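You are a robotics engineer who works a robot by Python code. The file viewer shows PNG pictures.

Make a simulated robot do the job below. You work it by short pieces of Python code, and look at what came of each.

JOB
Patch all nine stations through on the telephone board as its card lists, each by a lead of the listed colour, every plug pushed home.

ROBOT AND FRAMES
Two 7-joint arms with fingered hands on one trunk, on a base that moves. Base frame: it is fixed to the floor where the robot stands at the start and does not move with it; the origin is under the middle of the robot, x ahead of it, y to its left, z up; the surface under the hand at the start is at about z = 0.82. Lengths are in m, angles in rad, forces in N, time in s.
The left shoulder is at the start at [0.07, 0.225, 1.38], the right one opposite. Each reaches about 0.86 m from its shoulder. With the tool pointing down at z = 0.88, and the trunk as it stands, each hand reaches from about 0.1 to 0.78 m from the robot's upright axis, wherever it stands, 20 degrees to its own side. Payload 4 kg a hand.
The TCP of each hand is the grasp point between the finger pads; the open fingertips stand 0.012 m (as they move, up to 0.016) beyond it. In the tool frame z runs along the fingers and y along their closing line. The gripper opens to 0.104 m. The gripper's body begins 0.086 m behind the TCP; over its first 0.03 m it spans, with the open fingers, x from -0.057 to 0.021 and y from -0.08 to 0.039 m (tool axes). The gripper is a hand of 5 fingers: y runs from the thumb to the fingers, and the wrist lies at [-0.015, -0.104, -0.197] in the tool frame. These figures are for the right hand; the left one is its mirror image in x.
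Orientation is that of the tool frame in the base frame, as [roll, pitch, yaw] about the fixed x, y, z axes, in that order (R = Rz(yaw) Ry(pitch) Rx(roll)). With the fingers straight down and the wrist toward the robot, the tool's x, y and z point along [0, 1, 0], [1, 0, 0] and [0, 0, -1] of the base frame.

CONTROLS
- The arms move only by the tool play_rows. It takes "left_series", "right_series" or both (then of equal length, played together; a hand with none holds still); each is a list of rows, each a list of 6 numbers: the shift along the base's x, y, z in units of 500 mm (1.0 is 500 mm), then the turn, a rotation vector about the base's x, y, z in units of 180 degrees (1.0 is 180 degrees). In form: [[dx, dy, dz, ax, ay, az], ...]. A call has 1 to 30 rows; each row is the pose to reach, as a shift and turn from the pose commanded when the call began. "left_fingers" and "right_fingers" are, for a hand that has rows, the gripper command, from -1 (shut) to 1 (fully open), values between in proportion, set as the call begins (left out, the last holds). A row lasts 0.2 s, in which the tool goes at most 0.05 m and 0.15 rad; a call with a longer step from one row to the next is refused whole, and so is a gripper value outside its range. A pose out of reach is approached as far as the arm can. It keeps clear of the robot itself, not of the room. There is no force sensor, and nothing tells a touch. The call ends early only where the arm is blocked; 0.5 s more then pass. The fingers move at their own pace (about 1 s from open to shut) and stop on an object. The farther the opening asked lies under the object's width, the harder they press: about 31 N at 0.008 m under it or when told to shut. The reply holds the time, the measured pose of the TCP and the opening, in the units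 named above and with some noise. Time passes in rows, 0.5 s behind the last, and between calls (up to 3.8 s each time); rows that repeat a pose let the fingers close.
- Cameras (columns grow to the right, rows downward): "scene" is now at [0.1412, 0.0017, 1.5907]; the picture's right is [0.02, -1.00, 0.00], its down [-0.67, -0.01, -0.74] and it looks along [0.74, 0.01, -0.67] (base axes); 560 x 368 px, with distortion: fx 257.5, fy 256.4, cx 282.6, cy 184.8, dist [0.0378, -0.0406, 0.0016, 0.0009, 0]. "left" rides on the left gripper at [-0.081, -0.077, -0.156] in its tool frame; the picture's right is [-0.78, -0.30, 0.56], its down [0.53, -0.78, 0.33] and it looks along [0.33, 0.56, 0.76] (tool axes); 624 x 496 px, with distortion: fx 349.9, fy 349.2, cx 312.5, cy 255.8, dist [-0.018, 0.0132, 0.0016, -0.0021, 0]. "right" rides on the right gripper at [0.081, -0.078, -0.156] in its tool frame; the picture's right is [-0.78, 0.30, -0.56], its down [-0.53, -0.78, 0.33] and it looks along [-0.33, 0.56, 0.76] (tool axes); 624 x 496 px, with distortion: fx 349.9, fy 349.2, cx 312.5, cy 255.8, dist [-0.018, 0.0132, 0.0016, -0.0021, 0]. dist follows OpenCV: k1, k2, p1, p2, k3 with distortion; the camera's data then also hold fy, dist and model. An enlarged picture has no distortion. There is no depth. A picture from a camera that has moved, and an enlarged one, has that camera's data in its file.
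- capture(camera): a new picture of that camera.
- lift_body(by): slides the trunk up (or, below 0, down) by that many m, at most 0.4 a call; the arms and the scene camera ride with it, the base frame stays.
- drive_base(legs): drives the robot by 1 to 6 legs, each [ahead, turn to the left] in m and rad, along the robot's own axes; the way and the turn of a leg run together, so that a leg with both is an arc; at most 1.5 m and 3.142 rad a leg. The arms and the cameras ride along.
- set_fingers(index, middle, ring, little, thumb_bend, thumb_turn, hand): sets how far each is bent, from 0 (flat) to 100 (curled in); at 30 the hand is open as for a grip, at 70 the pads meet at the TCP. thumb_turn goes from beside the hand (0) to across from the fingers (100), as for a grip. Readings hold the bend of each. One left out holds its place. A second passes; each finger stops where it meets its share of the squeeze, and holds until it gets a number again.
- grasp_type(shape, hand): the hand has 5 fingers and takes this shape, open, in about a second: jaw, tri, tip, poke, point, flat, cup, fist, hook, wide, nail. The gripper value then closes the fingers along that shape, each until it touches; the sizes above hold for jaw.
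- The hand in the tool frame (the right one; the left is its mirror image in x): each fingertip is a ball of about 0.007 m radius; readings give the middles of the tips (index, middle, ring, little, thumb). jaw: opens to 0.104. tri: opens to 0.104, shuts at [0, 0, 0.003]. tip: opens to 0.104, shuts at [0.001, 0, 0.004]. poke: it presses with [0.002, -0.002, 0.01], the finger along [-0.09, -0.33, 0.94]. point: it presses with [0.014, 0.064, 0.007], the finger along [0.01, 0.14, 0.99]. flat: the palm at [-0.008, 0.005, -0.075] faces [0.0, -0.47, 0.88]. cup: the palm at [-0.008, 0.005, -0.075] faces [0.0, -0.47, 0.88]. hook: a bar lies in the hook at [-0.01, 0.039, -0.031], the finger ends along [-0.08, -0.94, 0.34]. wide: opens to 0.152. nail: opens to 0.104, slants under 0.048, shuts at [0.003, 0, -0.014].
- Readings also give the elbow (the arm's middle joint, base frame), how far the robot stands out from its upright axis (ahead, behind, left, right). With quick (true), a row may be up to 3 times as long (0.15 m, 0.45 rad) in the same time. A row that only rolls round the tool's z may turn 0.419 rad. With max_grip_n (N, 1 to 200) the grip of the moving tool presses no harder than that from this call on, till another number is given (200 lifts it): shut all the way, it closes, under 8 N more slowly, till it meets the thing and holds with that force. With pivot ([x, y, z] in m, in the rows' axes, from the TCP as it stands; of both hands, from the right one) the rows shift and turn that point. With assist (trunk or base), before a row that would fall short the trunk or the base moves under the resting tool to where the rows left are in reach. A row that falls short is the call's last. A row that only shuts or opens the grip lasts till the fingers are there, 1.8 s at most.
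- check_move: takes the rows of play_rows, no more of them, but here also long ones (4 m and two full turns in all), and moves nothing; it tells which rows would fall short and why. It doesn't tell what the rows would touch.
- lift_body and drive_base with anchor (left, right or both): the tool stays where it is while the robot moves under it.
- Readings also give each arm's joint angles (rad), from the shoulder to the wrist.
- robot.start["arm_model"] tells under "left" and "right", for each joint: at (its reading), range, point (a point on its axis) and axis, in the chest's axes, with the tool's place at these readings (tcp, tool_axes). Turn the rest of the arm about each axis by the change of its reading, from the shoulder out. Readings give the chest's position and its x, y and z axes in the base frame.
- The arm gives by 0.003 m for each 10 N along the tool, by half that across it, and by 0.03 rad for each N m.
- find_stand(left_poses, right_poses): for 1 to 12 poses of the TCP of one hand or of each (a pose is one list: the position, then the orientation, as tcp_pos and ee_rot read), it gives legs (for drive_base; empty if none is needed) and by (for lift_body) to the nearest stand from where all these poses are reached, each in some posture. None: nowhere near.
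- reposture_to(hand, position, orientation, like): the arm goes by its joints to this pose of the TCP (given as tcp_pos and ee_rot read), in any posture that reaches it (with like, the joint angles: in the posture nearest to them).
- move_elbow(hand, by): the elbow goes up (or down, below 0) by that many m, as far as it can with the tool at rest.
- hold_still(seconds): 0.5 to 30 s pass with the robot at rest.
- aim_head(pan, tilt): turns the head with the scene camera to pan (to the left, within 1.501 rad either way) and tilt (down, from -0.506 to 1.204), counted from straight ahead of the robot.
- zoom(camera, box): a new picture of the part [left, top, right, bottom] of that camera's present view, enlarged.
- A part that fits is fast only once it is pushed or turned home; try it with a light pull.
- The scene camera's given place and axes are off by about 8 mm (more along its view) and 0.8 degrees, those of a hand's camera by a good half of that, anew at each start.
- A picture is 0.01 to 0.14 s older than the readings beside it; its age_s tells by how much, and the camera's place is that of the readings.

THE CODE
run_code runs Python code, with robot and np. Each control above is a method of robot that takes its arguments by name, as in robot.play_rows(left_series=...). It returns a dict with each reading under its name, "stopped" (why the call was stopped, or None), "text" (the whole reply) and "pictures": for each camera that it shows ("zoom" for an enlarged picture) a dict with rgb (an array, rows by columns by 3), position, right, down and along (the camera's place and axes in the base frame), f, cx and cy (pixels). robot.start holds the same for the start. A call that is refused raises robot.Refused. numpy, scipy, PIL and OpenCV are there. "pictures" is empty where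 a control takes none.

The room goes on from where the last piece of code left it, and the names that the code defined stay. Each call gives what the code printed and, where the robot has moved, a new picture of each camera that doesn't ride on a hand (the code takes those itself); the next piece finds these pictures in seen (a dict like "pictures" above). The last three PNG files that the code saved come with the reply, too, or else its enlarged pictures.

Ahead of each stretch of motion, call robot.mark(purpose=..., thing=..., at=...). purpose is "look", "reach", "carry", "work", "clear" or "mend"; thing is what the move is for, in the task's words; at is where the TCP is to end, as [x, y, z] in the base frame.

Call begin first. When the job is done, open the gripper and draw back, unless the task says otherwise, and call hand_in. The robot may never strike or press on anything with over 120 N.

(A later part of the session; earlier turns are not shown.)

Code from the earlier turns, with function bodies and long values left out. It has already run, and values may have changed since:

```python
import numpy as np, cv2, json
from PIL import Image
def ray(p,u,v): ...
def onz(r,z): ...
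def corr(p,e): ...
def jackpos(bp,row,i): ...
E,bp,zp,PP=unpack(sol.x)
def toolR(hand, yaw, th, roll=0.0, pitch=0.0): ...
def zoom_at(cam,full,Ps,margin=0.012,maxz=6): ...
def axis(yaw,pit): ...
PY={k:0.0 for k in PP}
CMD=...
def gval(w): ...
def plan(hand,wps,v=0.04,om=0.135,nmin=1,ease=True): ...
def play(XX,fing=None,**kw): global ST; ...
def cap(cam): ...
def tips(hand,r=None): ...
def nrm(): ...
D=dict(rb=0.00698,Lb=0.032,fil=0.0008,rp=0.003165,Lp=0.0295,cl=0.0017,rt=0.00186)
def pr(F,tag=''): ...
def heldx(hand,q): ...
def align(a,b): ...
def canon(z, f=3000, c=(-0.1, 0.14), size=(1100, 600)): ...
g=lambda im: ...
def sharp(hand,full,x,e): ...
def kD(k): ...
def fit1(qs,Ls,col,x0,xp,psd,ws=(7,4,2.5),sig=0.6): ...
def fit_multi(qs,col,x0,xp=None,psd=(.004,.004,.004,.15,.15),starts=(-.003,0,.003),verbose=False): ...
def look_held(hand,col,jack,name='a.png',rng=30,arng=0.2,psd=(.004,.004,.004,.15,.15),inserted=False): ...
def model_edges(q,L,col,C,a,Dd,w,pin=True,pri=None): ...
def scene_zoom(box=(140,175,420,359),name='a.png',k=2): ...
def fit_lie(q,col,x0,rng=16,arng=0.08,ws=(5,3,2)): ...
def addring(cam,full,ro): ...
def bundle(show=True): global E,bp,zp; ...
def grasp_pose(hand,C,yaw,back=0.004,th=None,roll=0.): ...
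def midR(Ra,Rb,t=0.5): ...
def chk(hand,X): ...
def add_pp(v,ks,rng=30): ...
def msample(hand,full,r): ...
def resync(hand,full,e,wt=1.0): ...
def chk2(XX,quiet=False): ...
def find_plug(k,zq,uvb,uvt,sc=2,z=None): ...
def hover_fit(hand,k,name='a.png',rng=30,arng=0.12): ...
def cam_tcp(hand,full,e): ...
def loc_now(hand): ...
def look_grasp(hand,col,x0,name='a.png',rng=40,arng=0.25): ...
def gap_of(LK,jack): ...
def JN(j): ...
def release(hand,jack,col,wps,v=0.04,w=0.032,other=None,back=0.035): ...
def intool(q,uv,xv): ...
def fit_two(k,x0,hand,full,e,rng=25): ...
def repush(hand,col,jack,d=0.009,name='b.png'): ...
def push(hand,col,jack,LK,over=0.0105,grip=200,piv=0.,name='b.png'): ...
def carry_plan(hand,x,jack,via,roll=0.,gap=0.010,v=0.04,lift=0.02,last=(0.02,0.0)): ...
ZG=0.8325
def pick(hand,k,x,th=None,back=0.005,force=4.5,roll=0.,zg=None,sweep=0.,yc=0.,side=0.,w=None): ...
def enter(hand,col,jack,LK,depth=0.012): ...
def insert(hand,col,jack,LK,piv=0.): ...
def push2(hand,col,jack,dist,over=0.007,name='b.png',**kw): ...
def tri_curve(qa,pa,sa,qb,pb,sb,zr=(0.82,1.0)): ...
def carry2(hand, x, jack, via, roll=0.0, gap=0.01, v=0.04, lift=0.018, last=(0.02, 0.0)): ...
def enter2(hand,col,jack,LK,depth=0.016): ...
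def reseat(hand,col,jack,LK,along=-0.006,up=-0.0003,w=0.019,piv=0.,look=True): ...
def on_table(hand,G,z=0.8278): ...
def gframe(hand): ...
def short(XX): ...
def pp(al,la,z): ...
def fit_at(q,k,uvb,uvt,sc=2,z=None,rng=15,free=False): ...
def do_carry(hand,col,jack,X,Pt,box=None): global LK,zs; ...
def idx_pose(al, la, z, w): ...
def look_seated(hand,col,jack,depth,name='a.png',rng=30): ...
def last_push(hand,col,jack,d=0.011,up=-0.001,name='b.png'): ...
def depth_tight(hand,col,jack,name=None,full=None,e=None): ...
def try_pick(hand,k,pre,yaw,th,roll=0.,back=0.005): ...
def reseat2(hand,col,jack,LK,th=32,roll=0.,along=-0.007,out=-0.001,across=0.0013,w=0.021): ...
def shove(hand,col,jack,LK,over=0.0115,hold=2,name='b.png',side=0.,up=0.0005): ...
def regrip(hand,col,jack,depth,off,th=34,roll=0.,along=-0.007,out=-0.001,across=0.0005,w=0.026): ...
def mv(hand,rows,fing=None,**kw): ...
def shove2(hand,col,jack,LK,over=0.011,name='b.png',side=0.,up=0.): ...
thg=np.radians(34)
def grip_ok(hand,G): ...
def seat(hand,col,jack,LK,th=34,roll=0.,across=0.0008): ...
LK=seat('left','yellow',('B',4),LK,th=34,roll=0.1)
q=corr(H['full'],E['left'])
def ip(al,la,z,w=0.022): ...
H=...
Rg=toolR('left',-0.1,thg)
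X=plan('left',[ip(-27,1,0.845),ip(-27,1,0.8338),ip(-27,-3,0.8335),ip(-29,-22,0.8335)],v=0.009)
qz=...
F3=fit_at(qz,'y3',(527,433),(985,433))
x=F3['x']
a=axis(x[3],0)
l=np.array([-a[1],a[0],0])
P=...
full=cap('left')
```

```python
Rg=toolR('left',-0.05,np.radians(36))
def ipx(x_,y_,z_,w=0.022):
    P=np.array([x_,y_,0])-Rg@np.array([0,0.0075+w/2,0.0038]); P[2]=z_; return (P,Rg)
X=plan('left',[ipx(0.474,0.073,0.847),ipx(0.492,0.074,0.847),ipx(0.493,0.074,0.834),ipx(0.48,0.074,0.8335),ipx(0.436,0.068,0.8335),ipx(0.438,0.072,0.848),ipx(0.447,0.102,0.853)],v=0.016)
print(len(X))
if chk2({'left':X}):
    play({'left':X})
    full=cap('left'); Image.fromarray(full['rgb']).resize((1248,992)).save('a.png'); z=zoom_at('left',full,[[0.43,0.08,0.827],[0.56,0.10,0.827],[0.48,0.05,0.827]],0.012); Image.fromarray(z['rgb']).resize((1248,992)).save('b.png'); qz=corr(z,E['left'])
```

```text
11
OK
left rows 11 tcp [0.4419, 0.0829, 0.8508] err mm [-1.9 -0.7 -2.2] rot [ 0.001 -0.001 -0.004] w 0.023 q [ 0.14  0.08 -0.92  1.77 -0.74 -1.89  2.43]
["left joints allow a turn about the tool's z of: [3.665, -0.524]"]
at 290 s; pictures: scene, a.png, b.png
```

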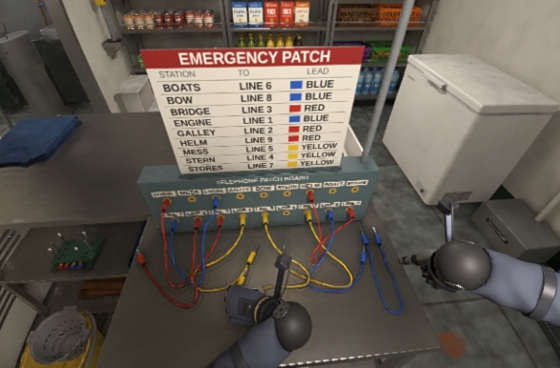

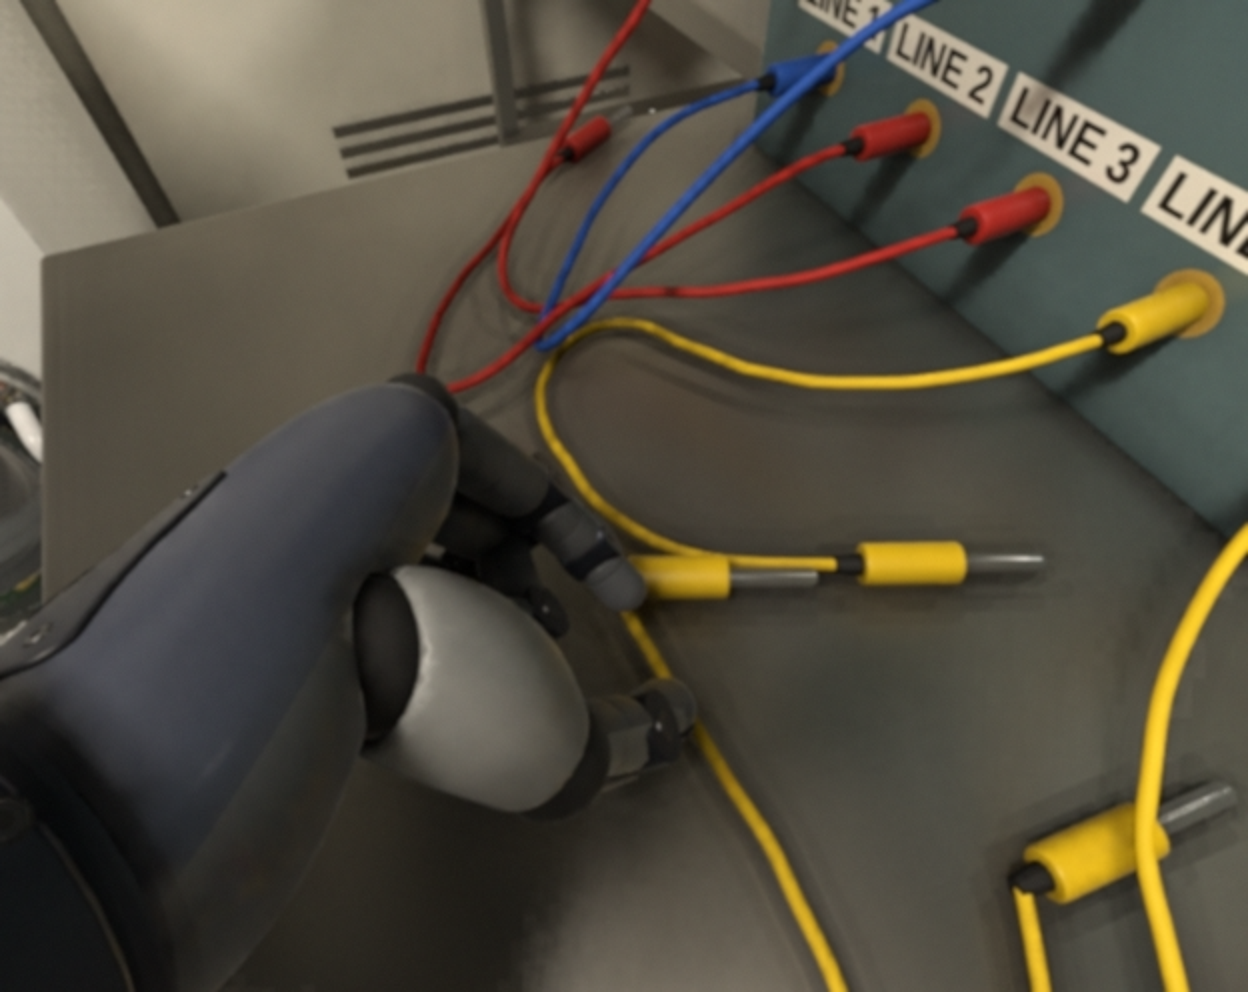

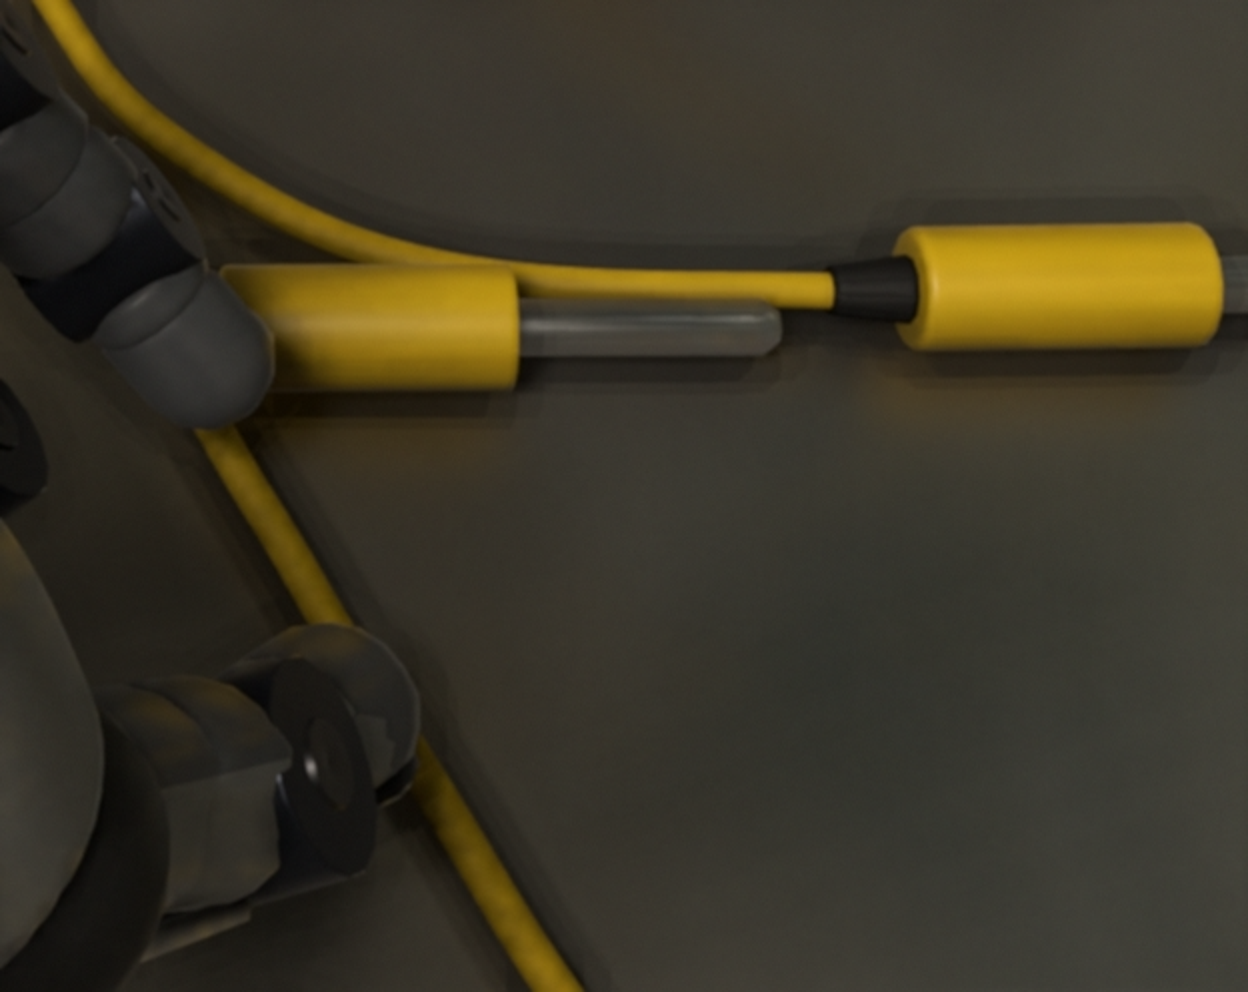

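```python
F3=fit_at(qz,'y3',(368,328),(780,328)); F2_=fit_at(qz,'y2',(1060,287),(1240,284)) if False else None
x=F3['x']; a=axis(x[3],0); l=np.array([-a[1],a[0],0])
for z in (0.8222,0.825):
    P=np.array([onz(ray(qz,u/2,v/2),z) for u,v in [(560,280),(400,252),(320,228),(240,185),(170,138),(100,78)]])-x[:3]; print(z,np.c_[P@a,P@l].round(4).tolist())
P=np.array([onz(ray(qz,u/2,v/2),0.828) for u,v in [(215,430),(270,520),(325,615),(440,790)]])-x[:3]; print(np.c_[P@a,P@l].round(4).tolist())
F2=fit_multi([qz],'yellow',x,starts=(0,),psd=(.003,.003,.002,.1,.08)); pr(F2,'free')
```

```text
y3 [ 0.4691  0.1115  0.8274 -0.3529  0.    ] {'side': (70, 75), 'front': (20, 20), 'rear': (1, 3), 'pin': (77, 79), 'tip': (12, 12)}
0.8222 [[0.0232, 0.0093], [0.0049, 0.0132], [-0.0043, 0.0165], [-0.0137, 0.0227], [-0.0221, 0.0296], [-0.0309, 0.0388]]
0.825 [[0.0226, 0.0076], [0.0046, 0.0114], [-0.0045, 0.0147], [-0.0138, 0.0208], [-0.0221, 0.0276], [-0.0307, 0.0366]]
[[-0.0168, -0.0131], [-0.0112, -0.0235], [-0.0058, -0.034], [0.0046, -0.0517]]
free [ 0.4684  0.1107  0.8291 -0.3451 -0.0124] tip [0.5112 0.0953 0.8286] 92 89 0.13
at 290 s; pictures: none, as the robot has not moved
```

```python
x=(F3['x']+np.r_[F2['x'][:2],zp,F2['x'][3],0])/2; a=axis(x[3],0); l=np.array([-a[1],a[0],0])
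Rg=toolR('left',x[3]+0.24,np.radians(35)); mid=x[:3]-a*0.007-l*0.001
Pg=mid-Rg@np.array([0,-0.0003,0.0035]); Pg[2]=0.8325
off=np.array([-0.001,-0.0005,-0.0008]); Pg=Pg-off*[1,1,0]
X=plan('left',[(Pg+[-0.004,0,0.016],Rg),(Pg+[0,0,0.008],Rg),(Pg,Rg)],v=0.011)
if chk2({'left':X}):
    robot.mark(purpose='reach',thing='yellow plug for MESS',at=Pg.tolist())
    play({'left':X},{'left':gval(0.019)}); r=play({'left':np.zeros((4,6))},{'left':-1},max_grip_n=4.5); print(tips('left')[[0,4]])
    x0=x.copy(); x0[3]+=0.1
    G=look_grasp('left','yellow',x0,rng=50,arng=0.3)
    Image.fromarray(G['full']['rgb']).resize((1248,992)).save('b.png')
```

```text
OK
left rows 6 tcp [0.4604, 0.1138, 0.8336] err mm [-0.5  0.2  1.1] rot [ 0.002 -0.005  0.004] w 0.0197 q [ 0.14  0.16 -0.87  1.76 -0.67 -1.78  2.4 ]
["left joints allow a turn about the tool's z of: [3.491, -0.873]"]
left rows 4 tcp [0.4602, 0.1134, 0.8342] err mm [-0.7 -0.2  1.7] rot [-0.    -0.007  0.002] w 0.0038 q [ 0.13  0.16 -0.87  1.76 -0.67 -1.78  2.4 ]
["left joints allow a turn about the tool's z of: [3.491, -0.873]"]
[[-0.0009  0.0118  0.0047]
 [ 0.     -0.0114  0.0038]]
seen tcp [0.4597 0.1129 0.8338] -CMD mm [-1.2 -0.7  1.3] 0
grasp [ 0.4676  0.1119  0.8285 -0.3776 -0.0131] tip [0.5098 0.0951 0.8279] 335 328 0.2
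 k 1.004 {'side': (215, 215), 'front': (84, 109), 'rear': (36, 42), 'pin': (298, 298), 'tip': (30, 30)} moved [-0.0012  0.0008  0.0011 -0.1285 -0.0131]
 pads mid: along -5.0 above axis 2.0 mm
at 293 s; pictures: scene, a.png, b.png
```

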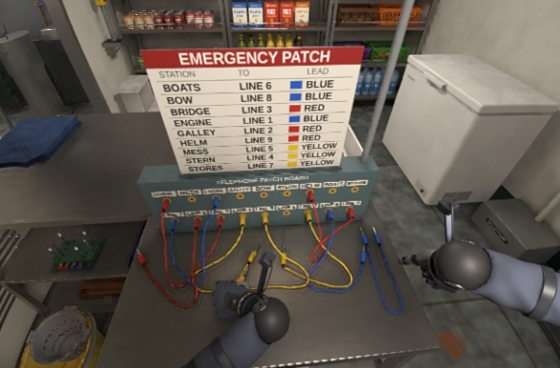

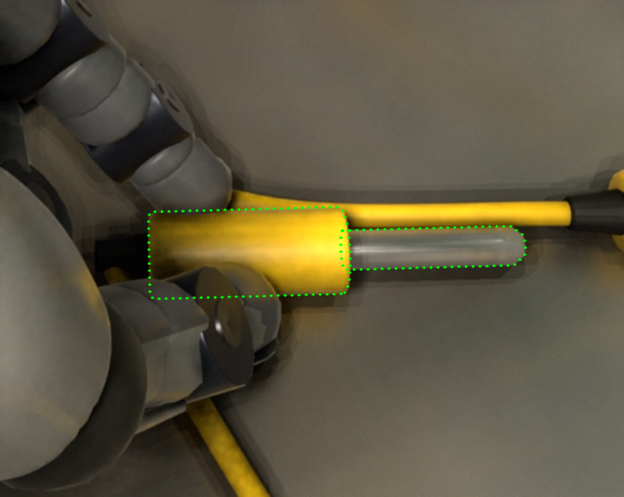

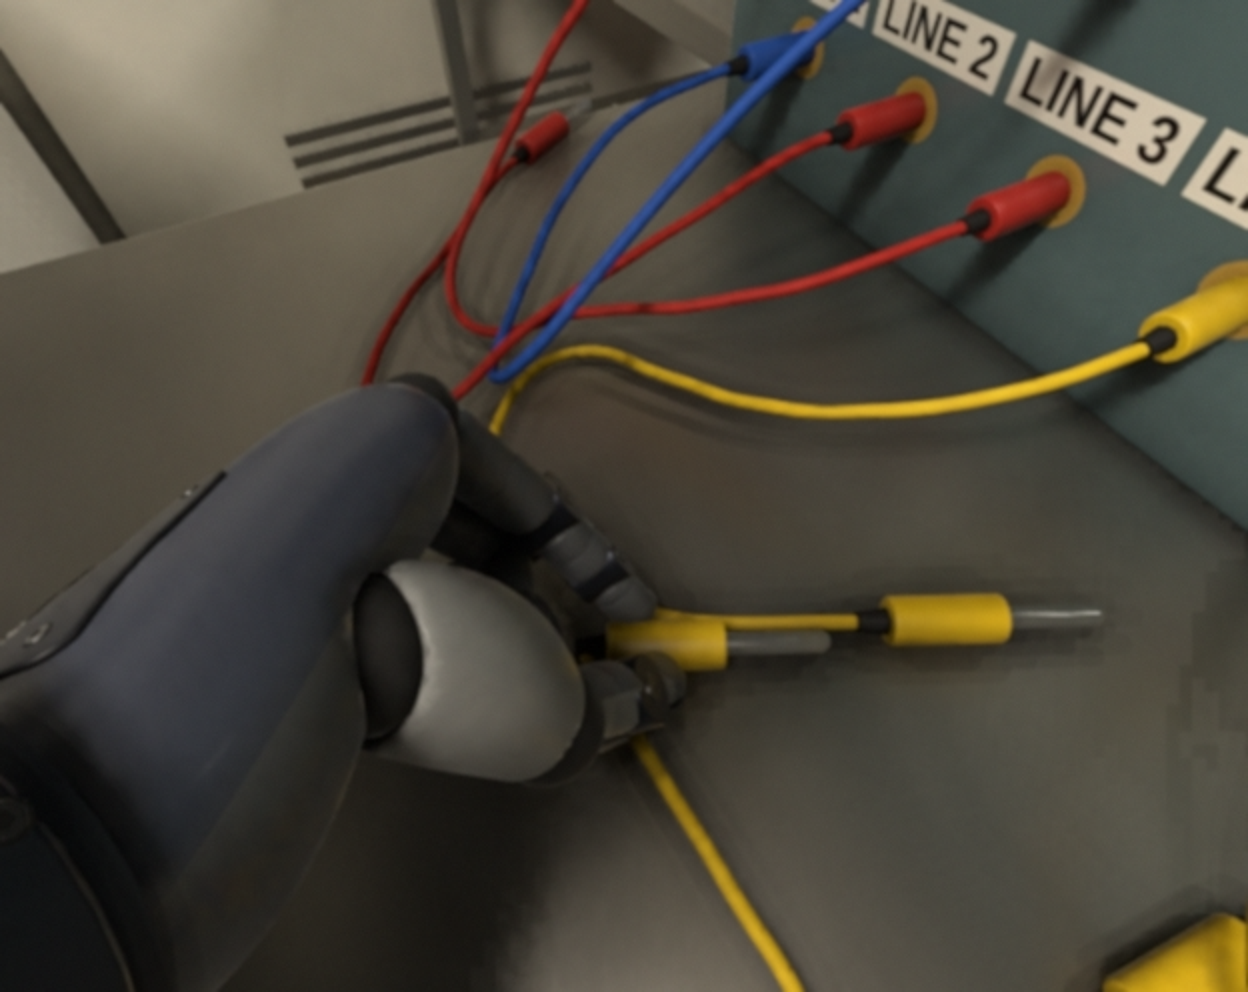

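```python
xg=on_table('left',G); xg[3]+=0.10
X,Pt=carry2('left',xg,('T',2),[([0.465,0.115,0.90],-0.05,36,0.03),([0.475,0.14,0.965],0.05,38,0.1),([0.495,0.205,0.988],0.15,37,0.1),([0.535,0.243,0.977],0.2,35,0.1)],roll=0.1,v=0.038,gap=0.013,last=(0.012,0.001))
do_carry('left','yellow',('T',2),X,Pt,box=(110,170,400,361))
```

```text
10 [0.5719 0.2456 0.97  ]
OK
left rows 10 tcp [0.5712, 0.2469, 0.9696] err mm [-0.7  1.3 -0.4] rot [0.004 0.002 0.001] w 0.0038 q [ 0.42 -0.   -0.3   1.74 -0.7  -1.92  2.04]
["left joints allow a turn about the tool's z of: [2.967, -0.349]"]
rings ['T2'] e [ 0.0008  0.001  -0.0003 -0.0002  0.0001  0.    ] res 0.0
held [ 0.58    0.2475  0.9622  0.0508 -0.02  ] tip [0.6254 0.2498 0.9613] 311 319 0.19
 k 1.006 {'side': (204, 220), 'front': (78, 112), 'rear': (29, 36), 'pin': (293, 298), 'tip': (26, 26)} change in hand [ 0.0003  0.0003 -0.0008  0.0484 -0.0221]
 tip-jack mm: along -11.7 left -1.5 up -4.0 | yaw err -0.054 pitch -0.020
at 296 s; pictures: scene, a.png, b.png, c.png
```

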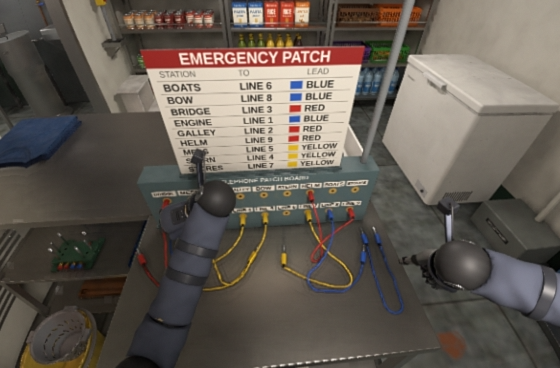

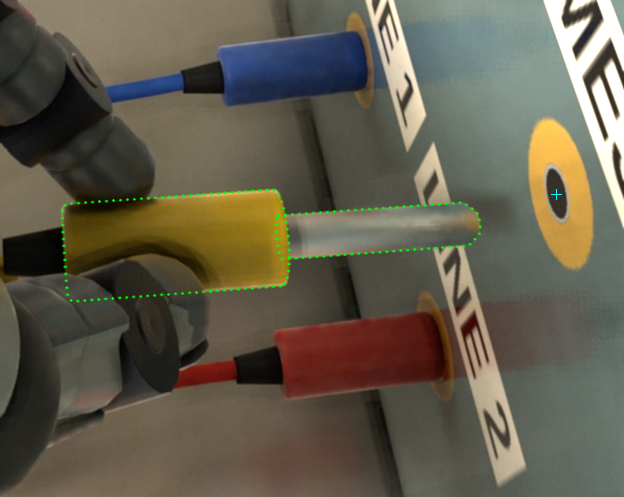

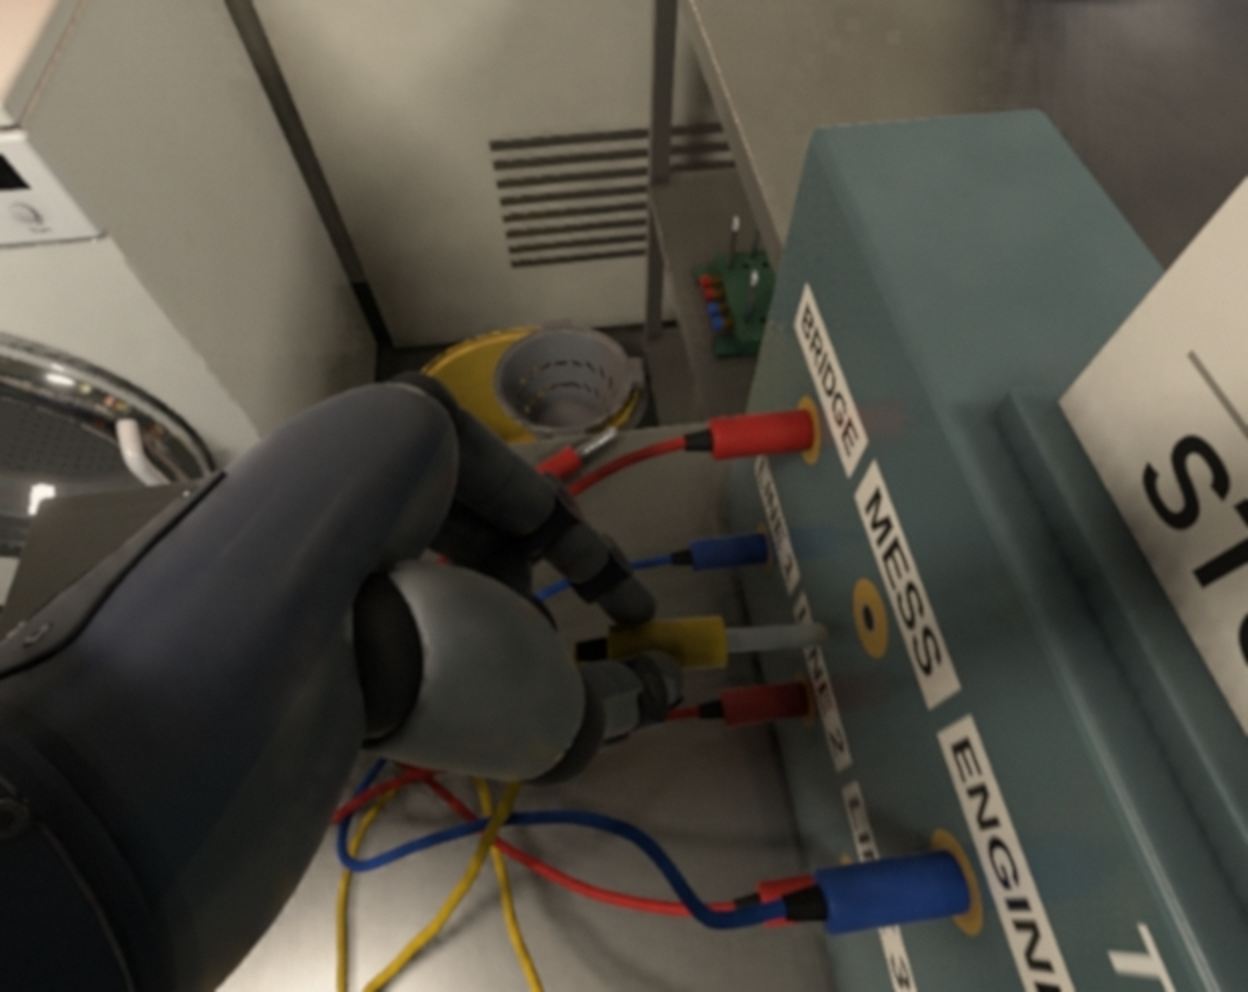

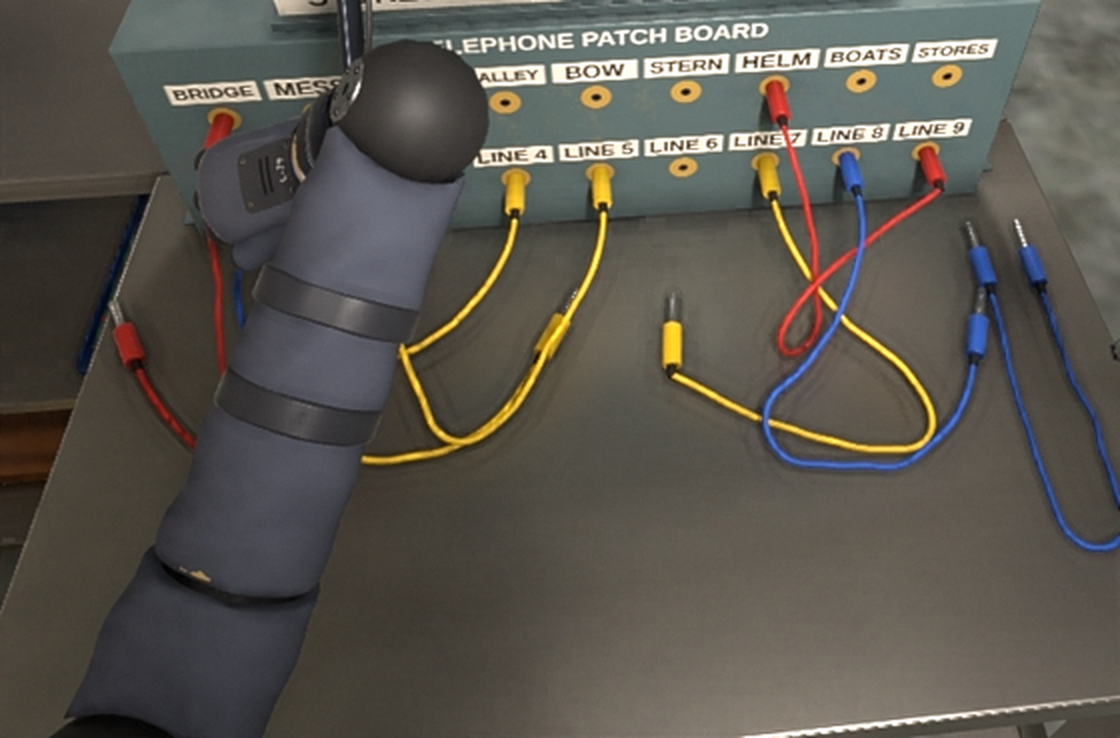

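```python
LK=enter2('left','yellow',('T',2),LK,depth=0.013)
if gap_of(LK,('T',2))>0.008 and LK['F']['nb']>100:
    LK=reseat2('left','yellow',('T',2),LK,th=34,roll=0.05,across=0.0008); print(tips('left')[[0,4]])
Image.fromarray(LK['full']['rgb']).resize((1248,992)).save('b.png')
```

```text
left rows 4 tcp [0.5949, 0.2468, 0.973] err mm [-1.5  0.   0. ] rot [ 0.001 -0.001 -0.001] w 0.0038 q [ 0.48 -0.03 -0.28  1.63 -0.71 -1.89  2.1 ]
["left joints allow a turn about the tool's z of: [3.142, -0.524]"]
seen tcp [0.5938 0.2464 0.9728] -CMD mm [-2.7 -0.4 -0.2] 1
in jack [0.6017 0.2487 0.9662 0.1049 0.0189] tip [0.6469 0.2535 0.9671] 331 157 0.23
{'side': (206, 222), 'front': (92, 109), 'rear': (33, 38), 'pin': (157, 176), 'tip': (0, 0)}
 depth 10.0; pads mid: along -5.1 left -0.6 up 3.9 | nominal vs jack axis: across -1.9 out 4.6
OK
left rows 5 tcp [0.5932, 0.2496, 0.9665] err mm [-0.9  0.6 -0.7] rot [0.003 0.003 0.003] w 0.0233 q [ 0.42  0.06 -0.32  1.72 -0.61 -1.81  1.94]
["left joints allow a turn about the tool's z of: [2.618, -0.698]"]
seen tcp [0.5919 0.2486 0.9676] -CMD mm [-2.2 -0.4  0.3] 1
in jack [0.6016 0.248  0.9651 0.1037 0.057 ] tip [0.6468 0.2527 0.9677] 454 125 0.18
{'side': (314, 332), 'front': (104, 114), 'rear': (36, 54), 'pin': (125, 161), 'tip': (0, 0)}
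 depth 9.9; pads mid: along -8.1 left 1.4 up -0.7 | nominal vs jack axis: across 0.7 out -0.5
[[ 0.0003  0.0181  0.0044]
 [ 0.0006 -0.0183  0.0025]]
at 299 s; pictures: scene, a.png, b.png
```

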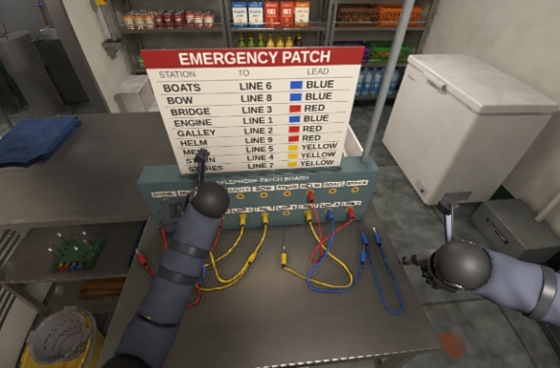

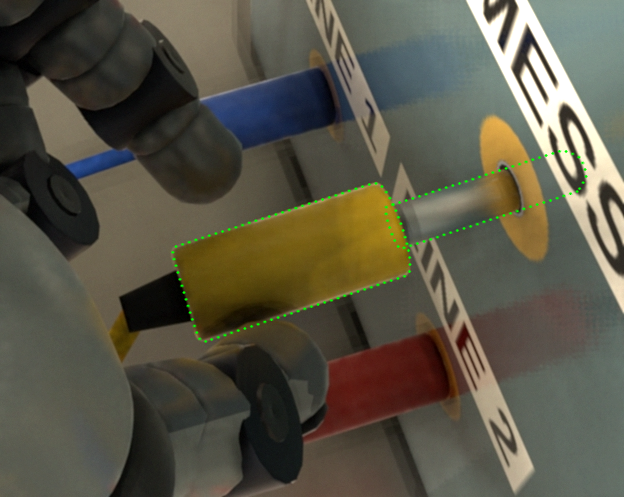

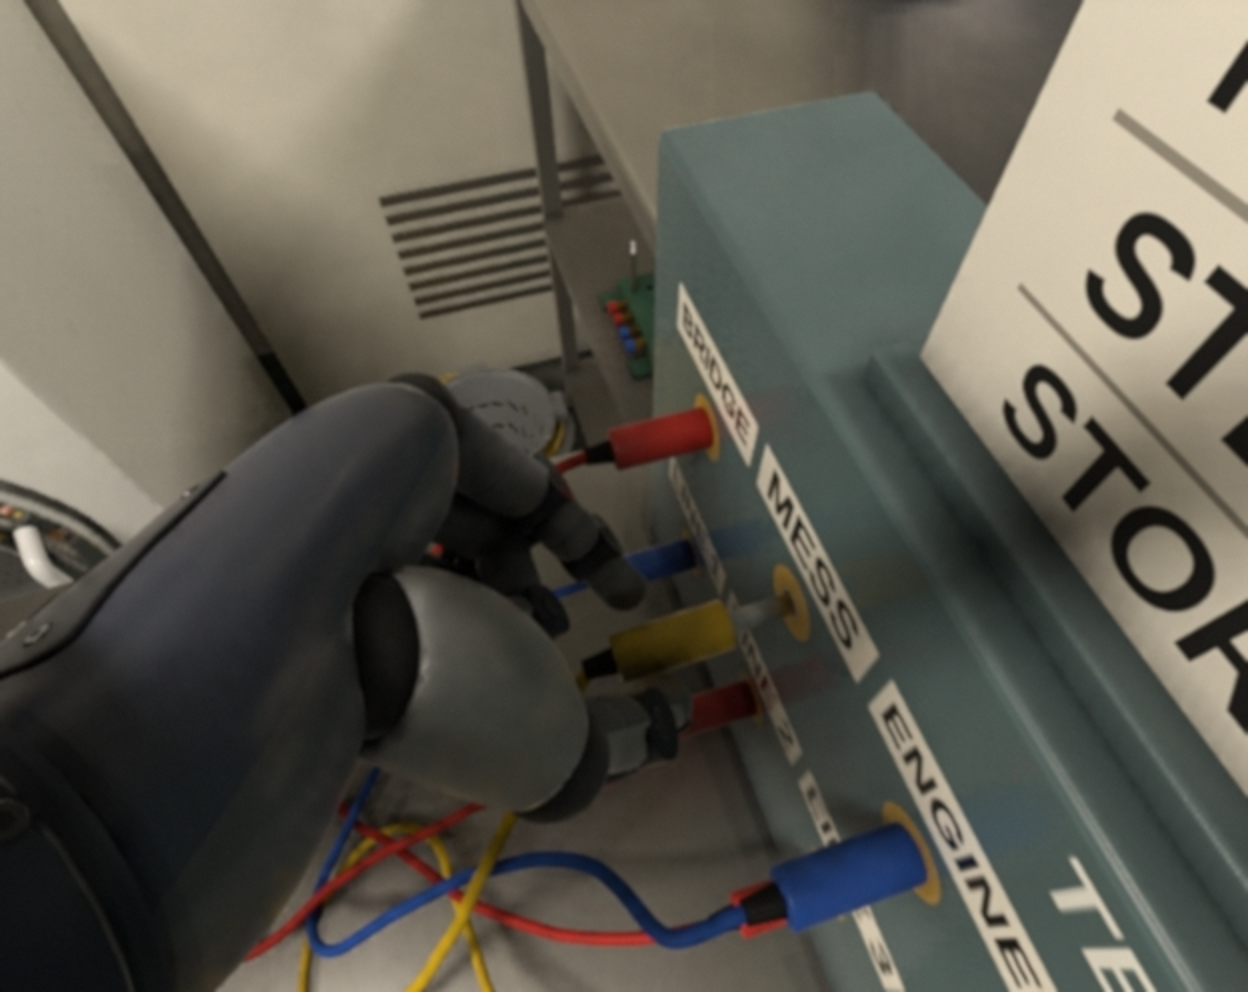

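```python
LK=shove2('left','yellow',('T',2),LK)
zs=scene_zoom((115,225,215,291),'c.png',2)
```

```text
OK
left rows 12 tcp [0.6135, 0.2502, 0.9669] err mm [-3.1  0.4 -0.4] rot [0.    0.003 0.004] w 0.0071 q [ 0.47  0.04 -0.3   1.64 -0.61 -1.78  1.95]
["left joints allow a turn about the tool's z of: [2.618, -1.047]"]
[[-0.001   0.0101  0.0038]
 [ 0.0015 -0.0122  0.0019]]
seen tcp [0.612  0.2499 0.9684] -CMD mm [-4.6  0.1  1. ] 0
in jack [0.6206 0.2518 0.9675 0.0768 0.062 ] tip [0.6659 0.2553 0.9703] 357 0 0.24
{'side': (240, 262), 'front': (89, 93), 'rear': (28, 36), 'pin': (0, 0), 'tip': (0, 0)}
 depth 29.1; pads mid: along -7.4 left -2.2 up -1.6 | nominal vs jack axis: across -0.1 out 0.3
('T', 2) depth 29.53 [0.6209 0.2522 0.9654 0.1018 0.0026] {'side': (20, 28), 'front': (63, 81), 'rear': (3, 6), 'pin': (0, 0), 'tip': (0, 0)}
at 302 s; pictures: scene, b.png, c.png
```

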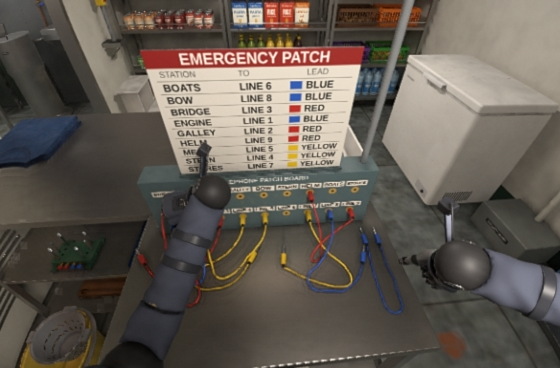

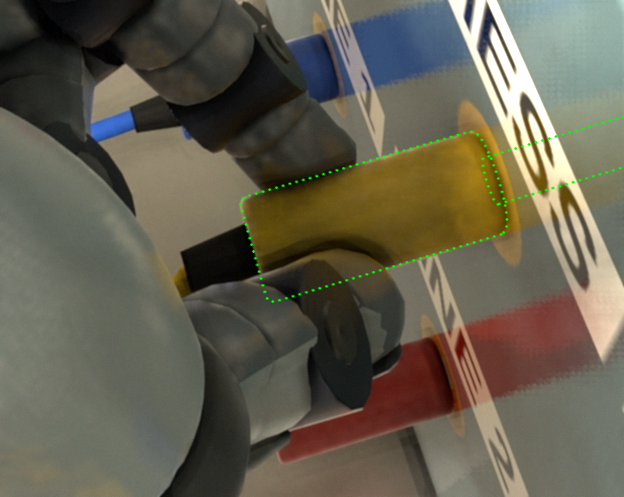

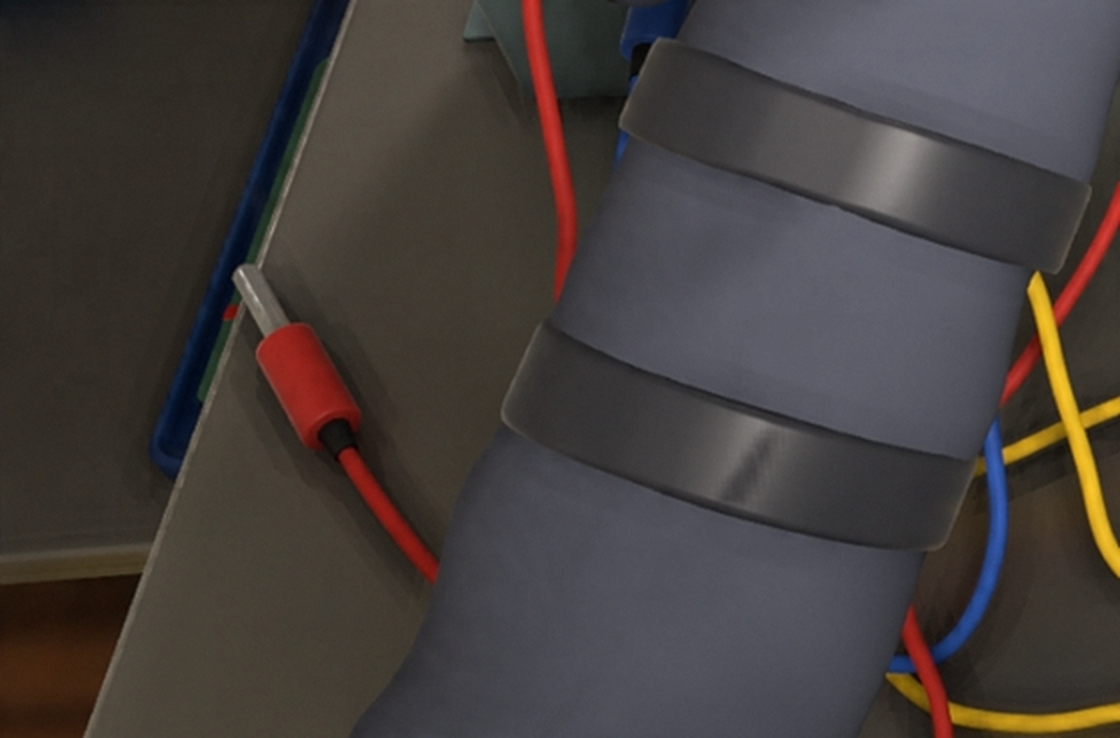

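```python
print(D)
full=cap('left'); J=jackpos(bp,'T',2); n=nrm(); z=zoom_at('left',full,[J,J-n*0.006],0.014); Image.fromarray(np.clip(z['rgb']*1.5,0,255).astype(np.uint8)).resize((1248,992),Image.LANCZOS).save('b.png')
```

```text
{'rb': 0.00694, 'Lb': 0.032, 'fil': 0.0008, 'rp': 0.00314, 'Lp': 0.0295, 'cl': 0.0017, 'rt': 0.00186}
at 302 s; pictures: b.png
```

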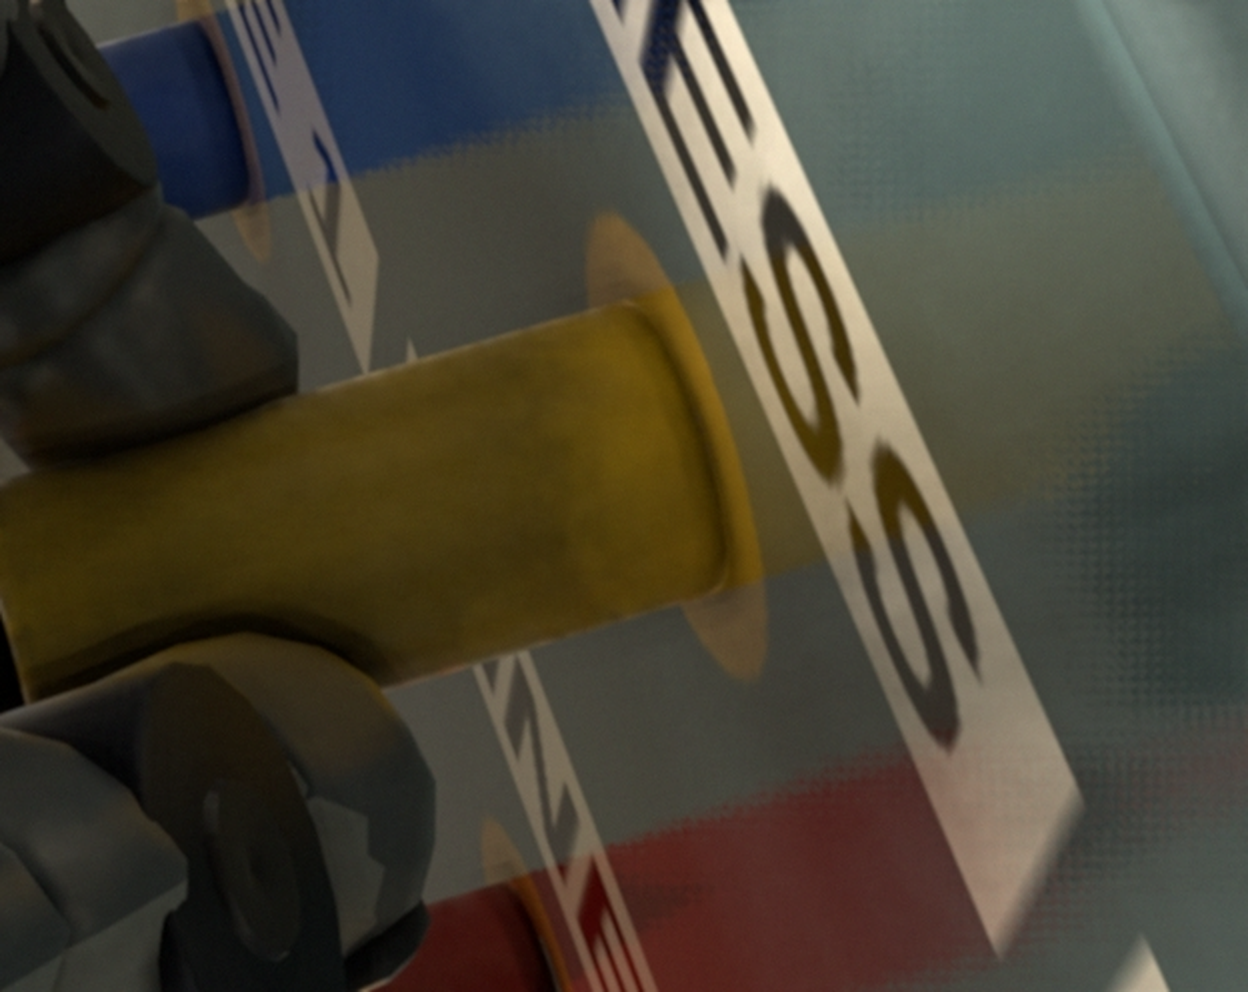

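```python
find_plug('r1',zs,(308,388),(243,268))
thg=np.radians(35)
Pg,Rg=grasp_pose('left',PP['r1'],PY['r1'],back=0.005,th=thg); R0=CMD['left'][1]; a=axis(PY['r1'],0)
wps=[([0.54,0.28,1.005],midR(R0,Rg,0.1)),([0.505,0.37,0.975],midR(R0,Rg,0.45)),([0.50,0.395,0.90],midR(R0,Rg,0.9)),(Pg-a*0.012+[0,0,0.028],Rg)]
print(short({'left':plan('left',[(CMD['left'][0]-R0[:,2]*0.035,R0)]+wps+[(Pg,Rg)])}))
r=release('left',('T',2),'yellow',wps,w=0.026)
if r:
    H=hover_fit('left','r1',name='a.png',rng=40,arng=0.15); Image.fromarray(H['full']['rgb']).resize((1248,992)).save('b.png')
    zs=scene_zoom((110,170,330,315),'c.png',2)
```

```text
r1 [ 0.5328  0.3943  0.8274  0.7386 -0.    ] {'side': (35, 37), 'front': (12, 13), 'rear': (4, 4), 'pin': (19, 20), 'tip': (6, 6)}
OK
OK
left rows 11 tcp [0.5184, 0.3816, 0.8599] err mm [ 0.4 -0.6 -0.6] rot [-0.002 -0.     0.002] w 0.0277 q [ 0.31  0.06 -0.09  1.46 -0.79 -1.83  2.4 ]
["left joints allow a turn about the tool's z of: [6.283, -1.222]"]
rings [] e [0. 0. 0. 0. 0. 0.] res 0.0
lying [0.5324 0.396  0.8274 0.7375 0.    ] {'side': (100, 100), 'front': (23, 30), 'rear': (3, 5), 'pin': (95, 96), 'tip': (14, 14)} moved [-0.0005  0.0018  0.     -0.001   0.    ]
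free [0.5323 0.3957 0.828  0.7374 0.0008] tip [0.566  0.4263 0.8281] 125 109 0.16
true-CMD mm [-0.1  0.7 -0.9]
at 306 s; pictures: scene, a.png, b.png, c.png
```

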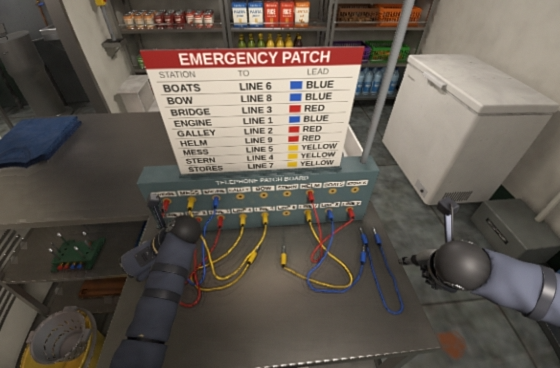

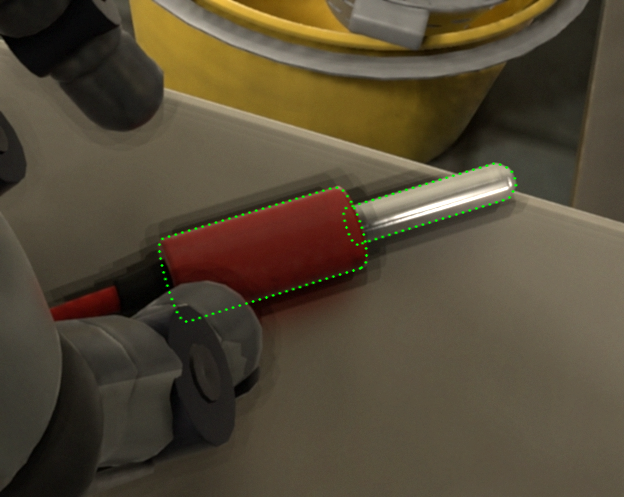

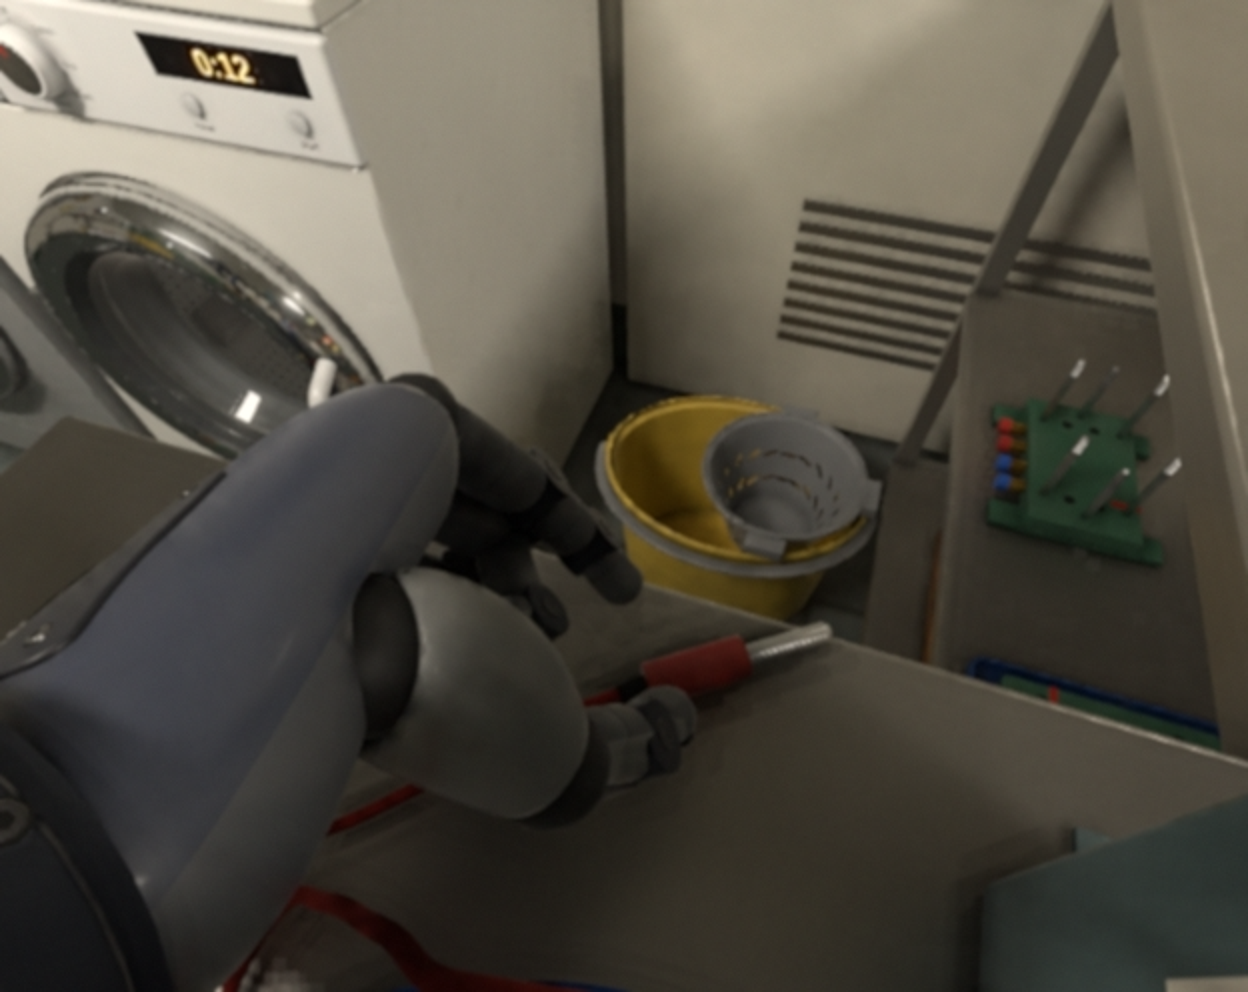

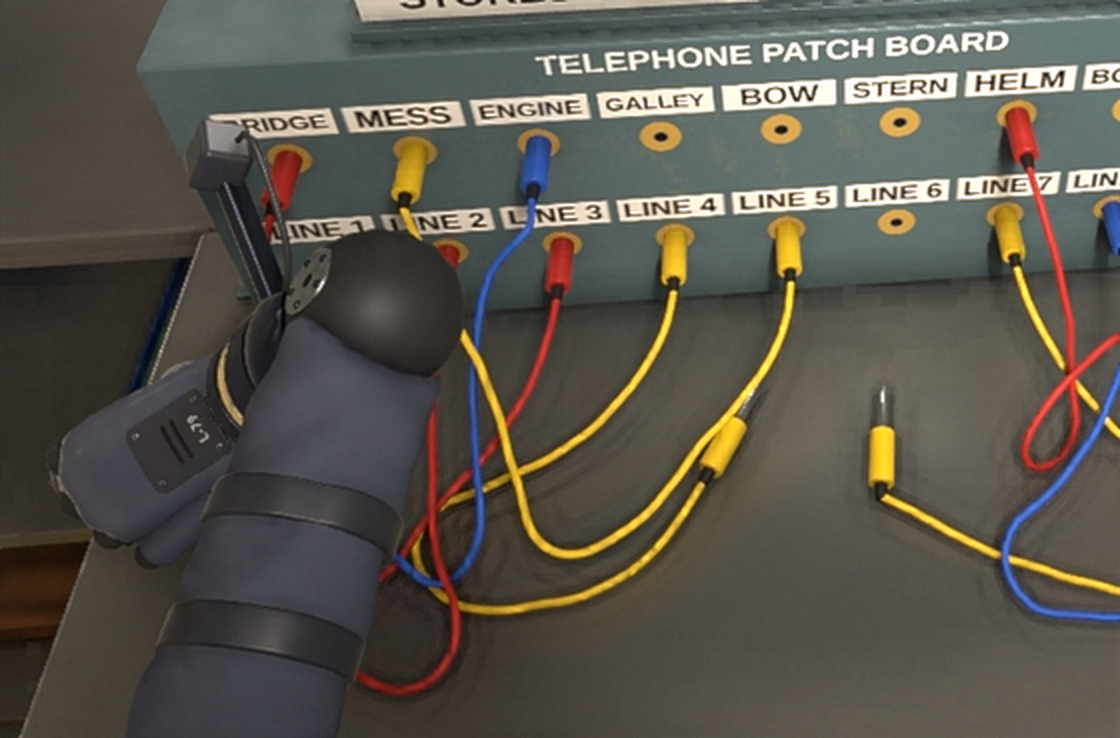

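```python
x=(H['F']['x']+np.r_[H['F2']['x'][:2],zp,H['F2']['x'][3],0])/2
robot.mark(purpose='reach',thing='red plug for GALLEY',at=[x[0],x[1],ZG])
G=pick('left','r1',x,th=thg,back=0.005,force=4.5,zg=0.832)
if grip_ok('left',G):
    xg=on_table('left',G)
    X,Pt=carry2('left',xg,('T',4),[([0.505,0.385,0.91],0.5,36,0.03),([0.49,0.335,0.98],0.15,40,0.12),([0.49,0.23,1.0],0.0,42,0.2),([0.52,0.14,0.987],0.05,38,0.25)],roll=0.2,v=0.042,gap=0.012,last=(0.02,0.002))
    do_carry('left','red',('T',4),X,Pt,box=(110,170,400,361))
```

```text
left rows 4 tcp [0.5251, 0.3903, 0.8319] err mm [-1.3 -1.5 -0.1] rot [-0.003 -0.002  0.   ] w 0.0277 q [ 0.32  0.06 -0.07  1.35 -0.78 -1.74  2.45]
["left joints allow a turn about the tool's z of: [3.665, -1.222]"]
left rows 3 tcp [0.5247, 0.3907, 0.8315] err mm [-1.7 -1.1 -0.5] rot [-0.003 -0.001  0.001] w 0.0088 q [ 0.32  0.07 -0.07  1.35 -0.78 -1.74  2.45]
["left joints allow a turn about the tool's z of: [3.665, -1.222]"]
[[-0.0007  0.01    0.0047]
 [-0.0009 -0.0143  0.0029]] 308.3
seen tcp [0.5249 0.3934 0.8321] -CMD mm [-1.5  1.6  0.1] 0
grasp [0.5306 0.3979 0.8278 0.7497 0.0004] tip [0.5639 0.4289 0.8278] 286 314 0.2
 k 1.000 {'side': (212, 228), 'front': (65, 107), 'rear': (9, 9), 'pin': (285, 288), 'tip': (29, 29)} moved [-0.0018  0.002   0.0004  0.0122  0.0004]
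 pads mid: along -4.4 above axis 1.7 mm
sep 0.0243
13 [0.5865 0.1138 0.9697]
OK
left rows 13 tcp [0.5869, 0.1125, 0.9693] err mm [ 0.4 -1.3 -0.4] rot [ 0.001 -0.002 -0.001] w 0.0057 q [ 0.53 -0.02 -0.6   1.65 -0.47 -1.96  2.28]
["left joints allow a turn about the tool's z of: [6.283, -0.175]"]
rings ['T4', 'T5'] e [-0.0001 -0.0002  0.0002  0.0001  0.      0.0002] res 0.1
held [0.5933 0.1117 0.965  0.08   0.0899] tip [0.6384 0.1153 0.9691] 275 308 0.25
 k 0.995 {'side': (177, 241), 'front': (76, 86), 'rear': (22, 27), 'pin': (282, 293), 'tip': (26, 26)} change in hand [ 0.0004 -0.0002 -0.0003 -0.0229  0.0895]
 tip-jack mm: along -12.8 left -4.6 up 3.8 | yaw err -0.025 pitch 0.090
at 312 s; pictures: scene, a.png, b.png, c.png
```

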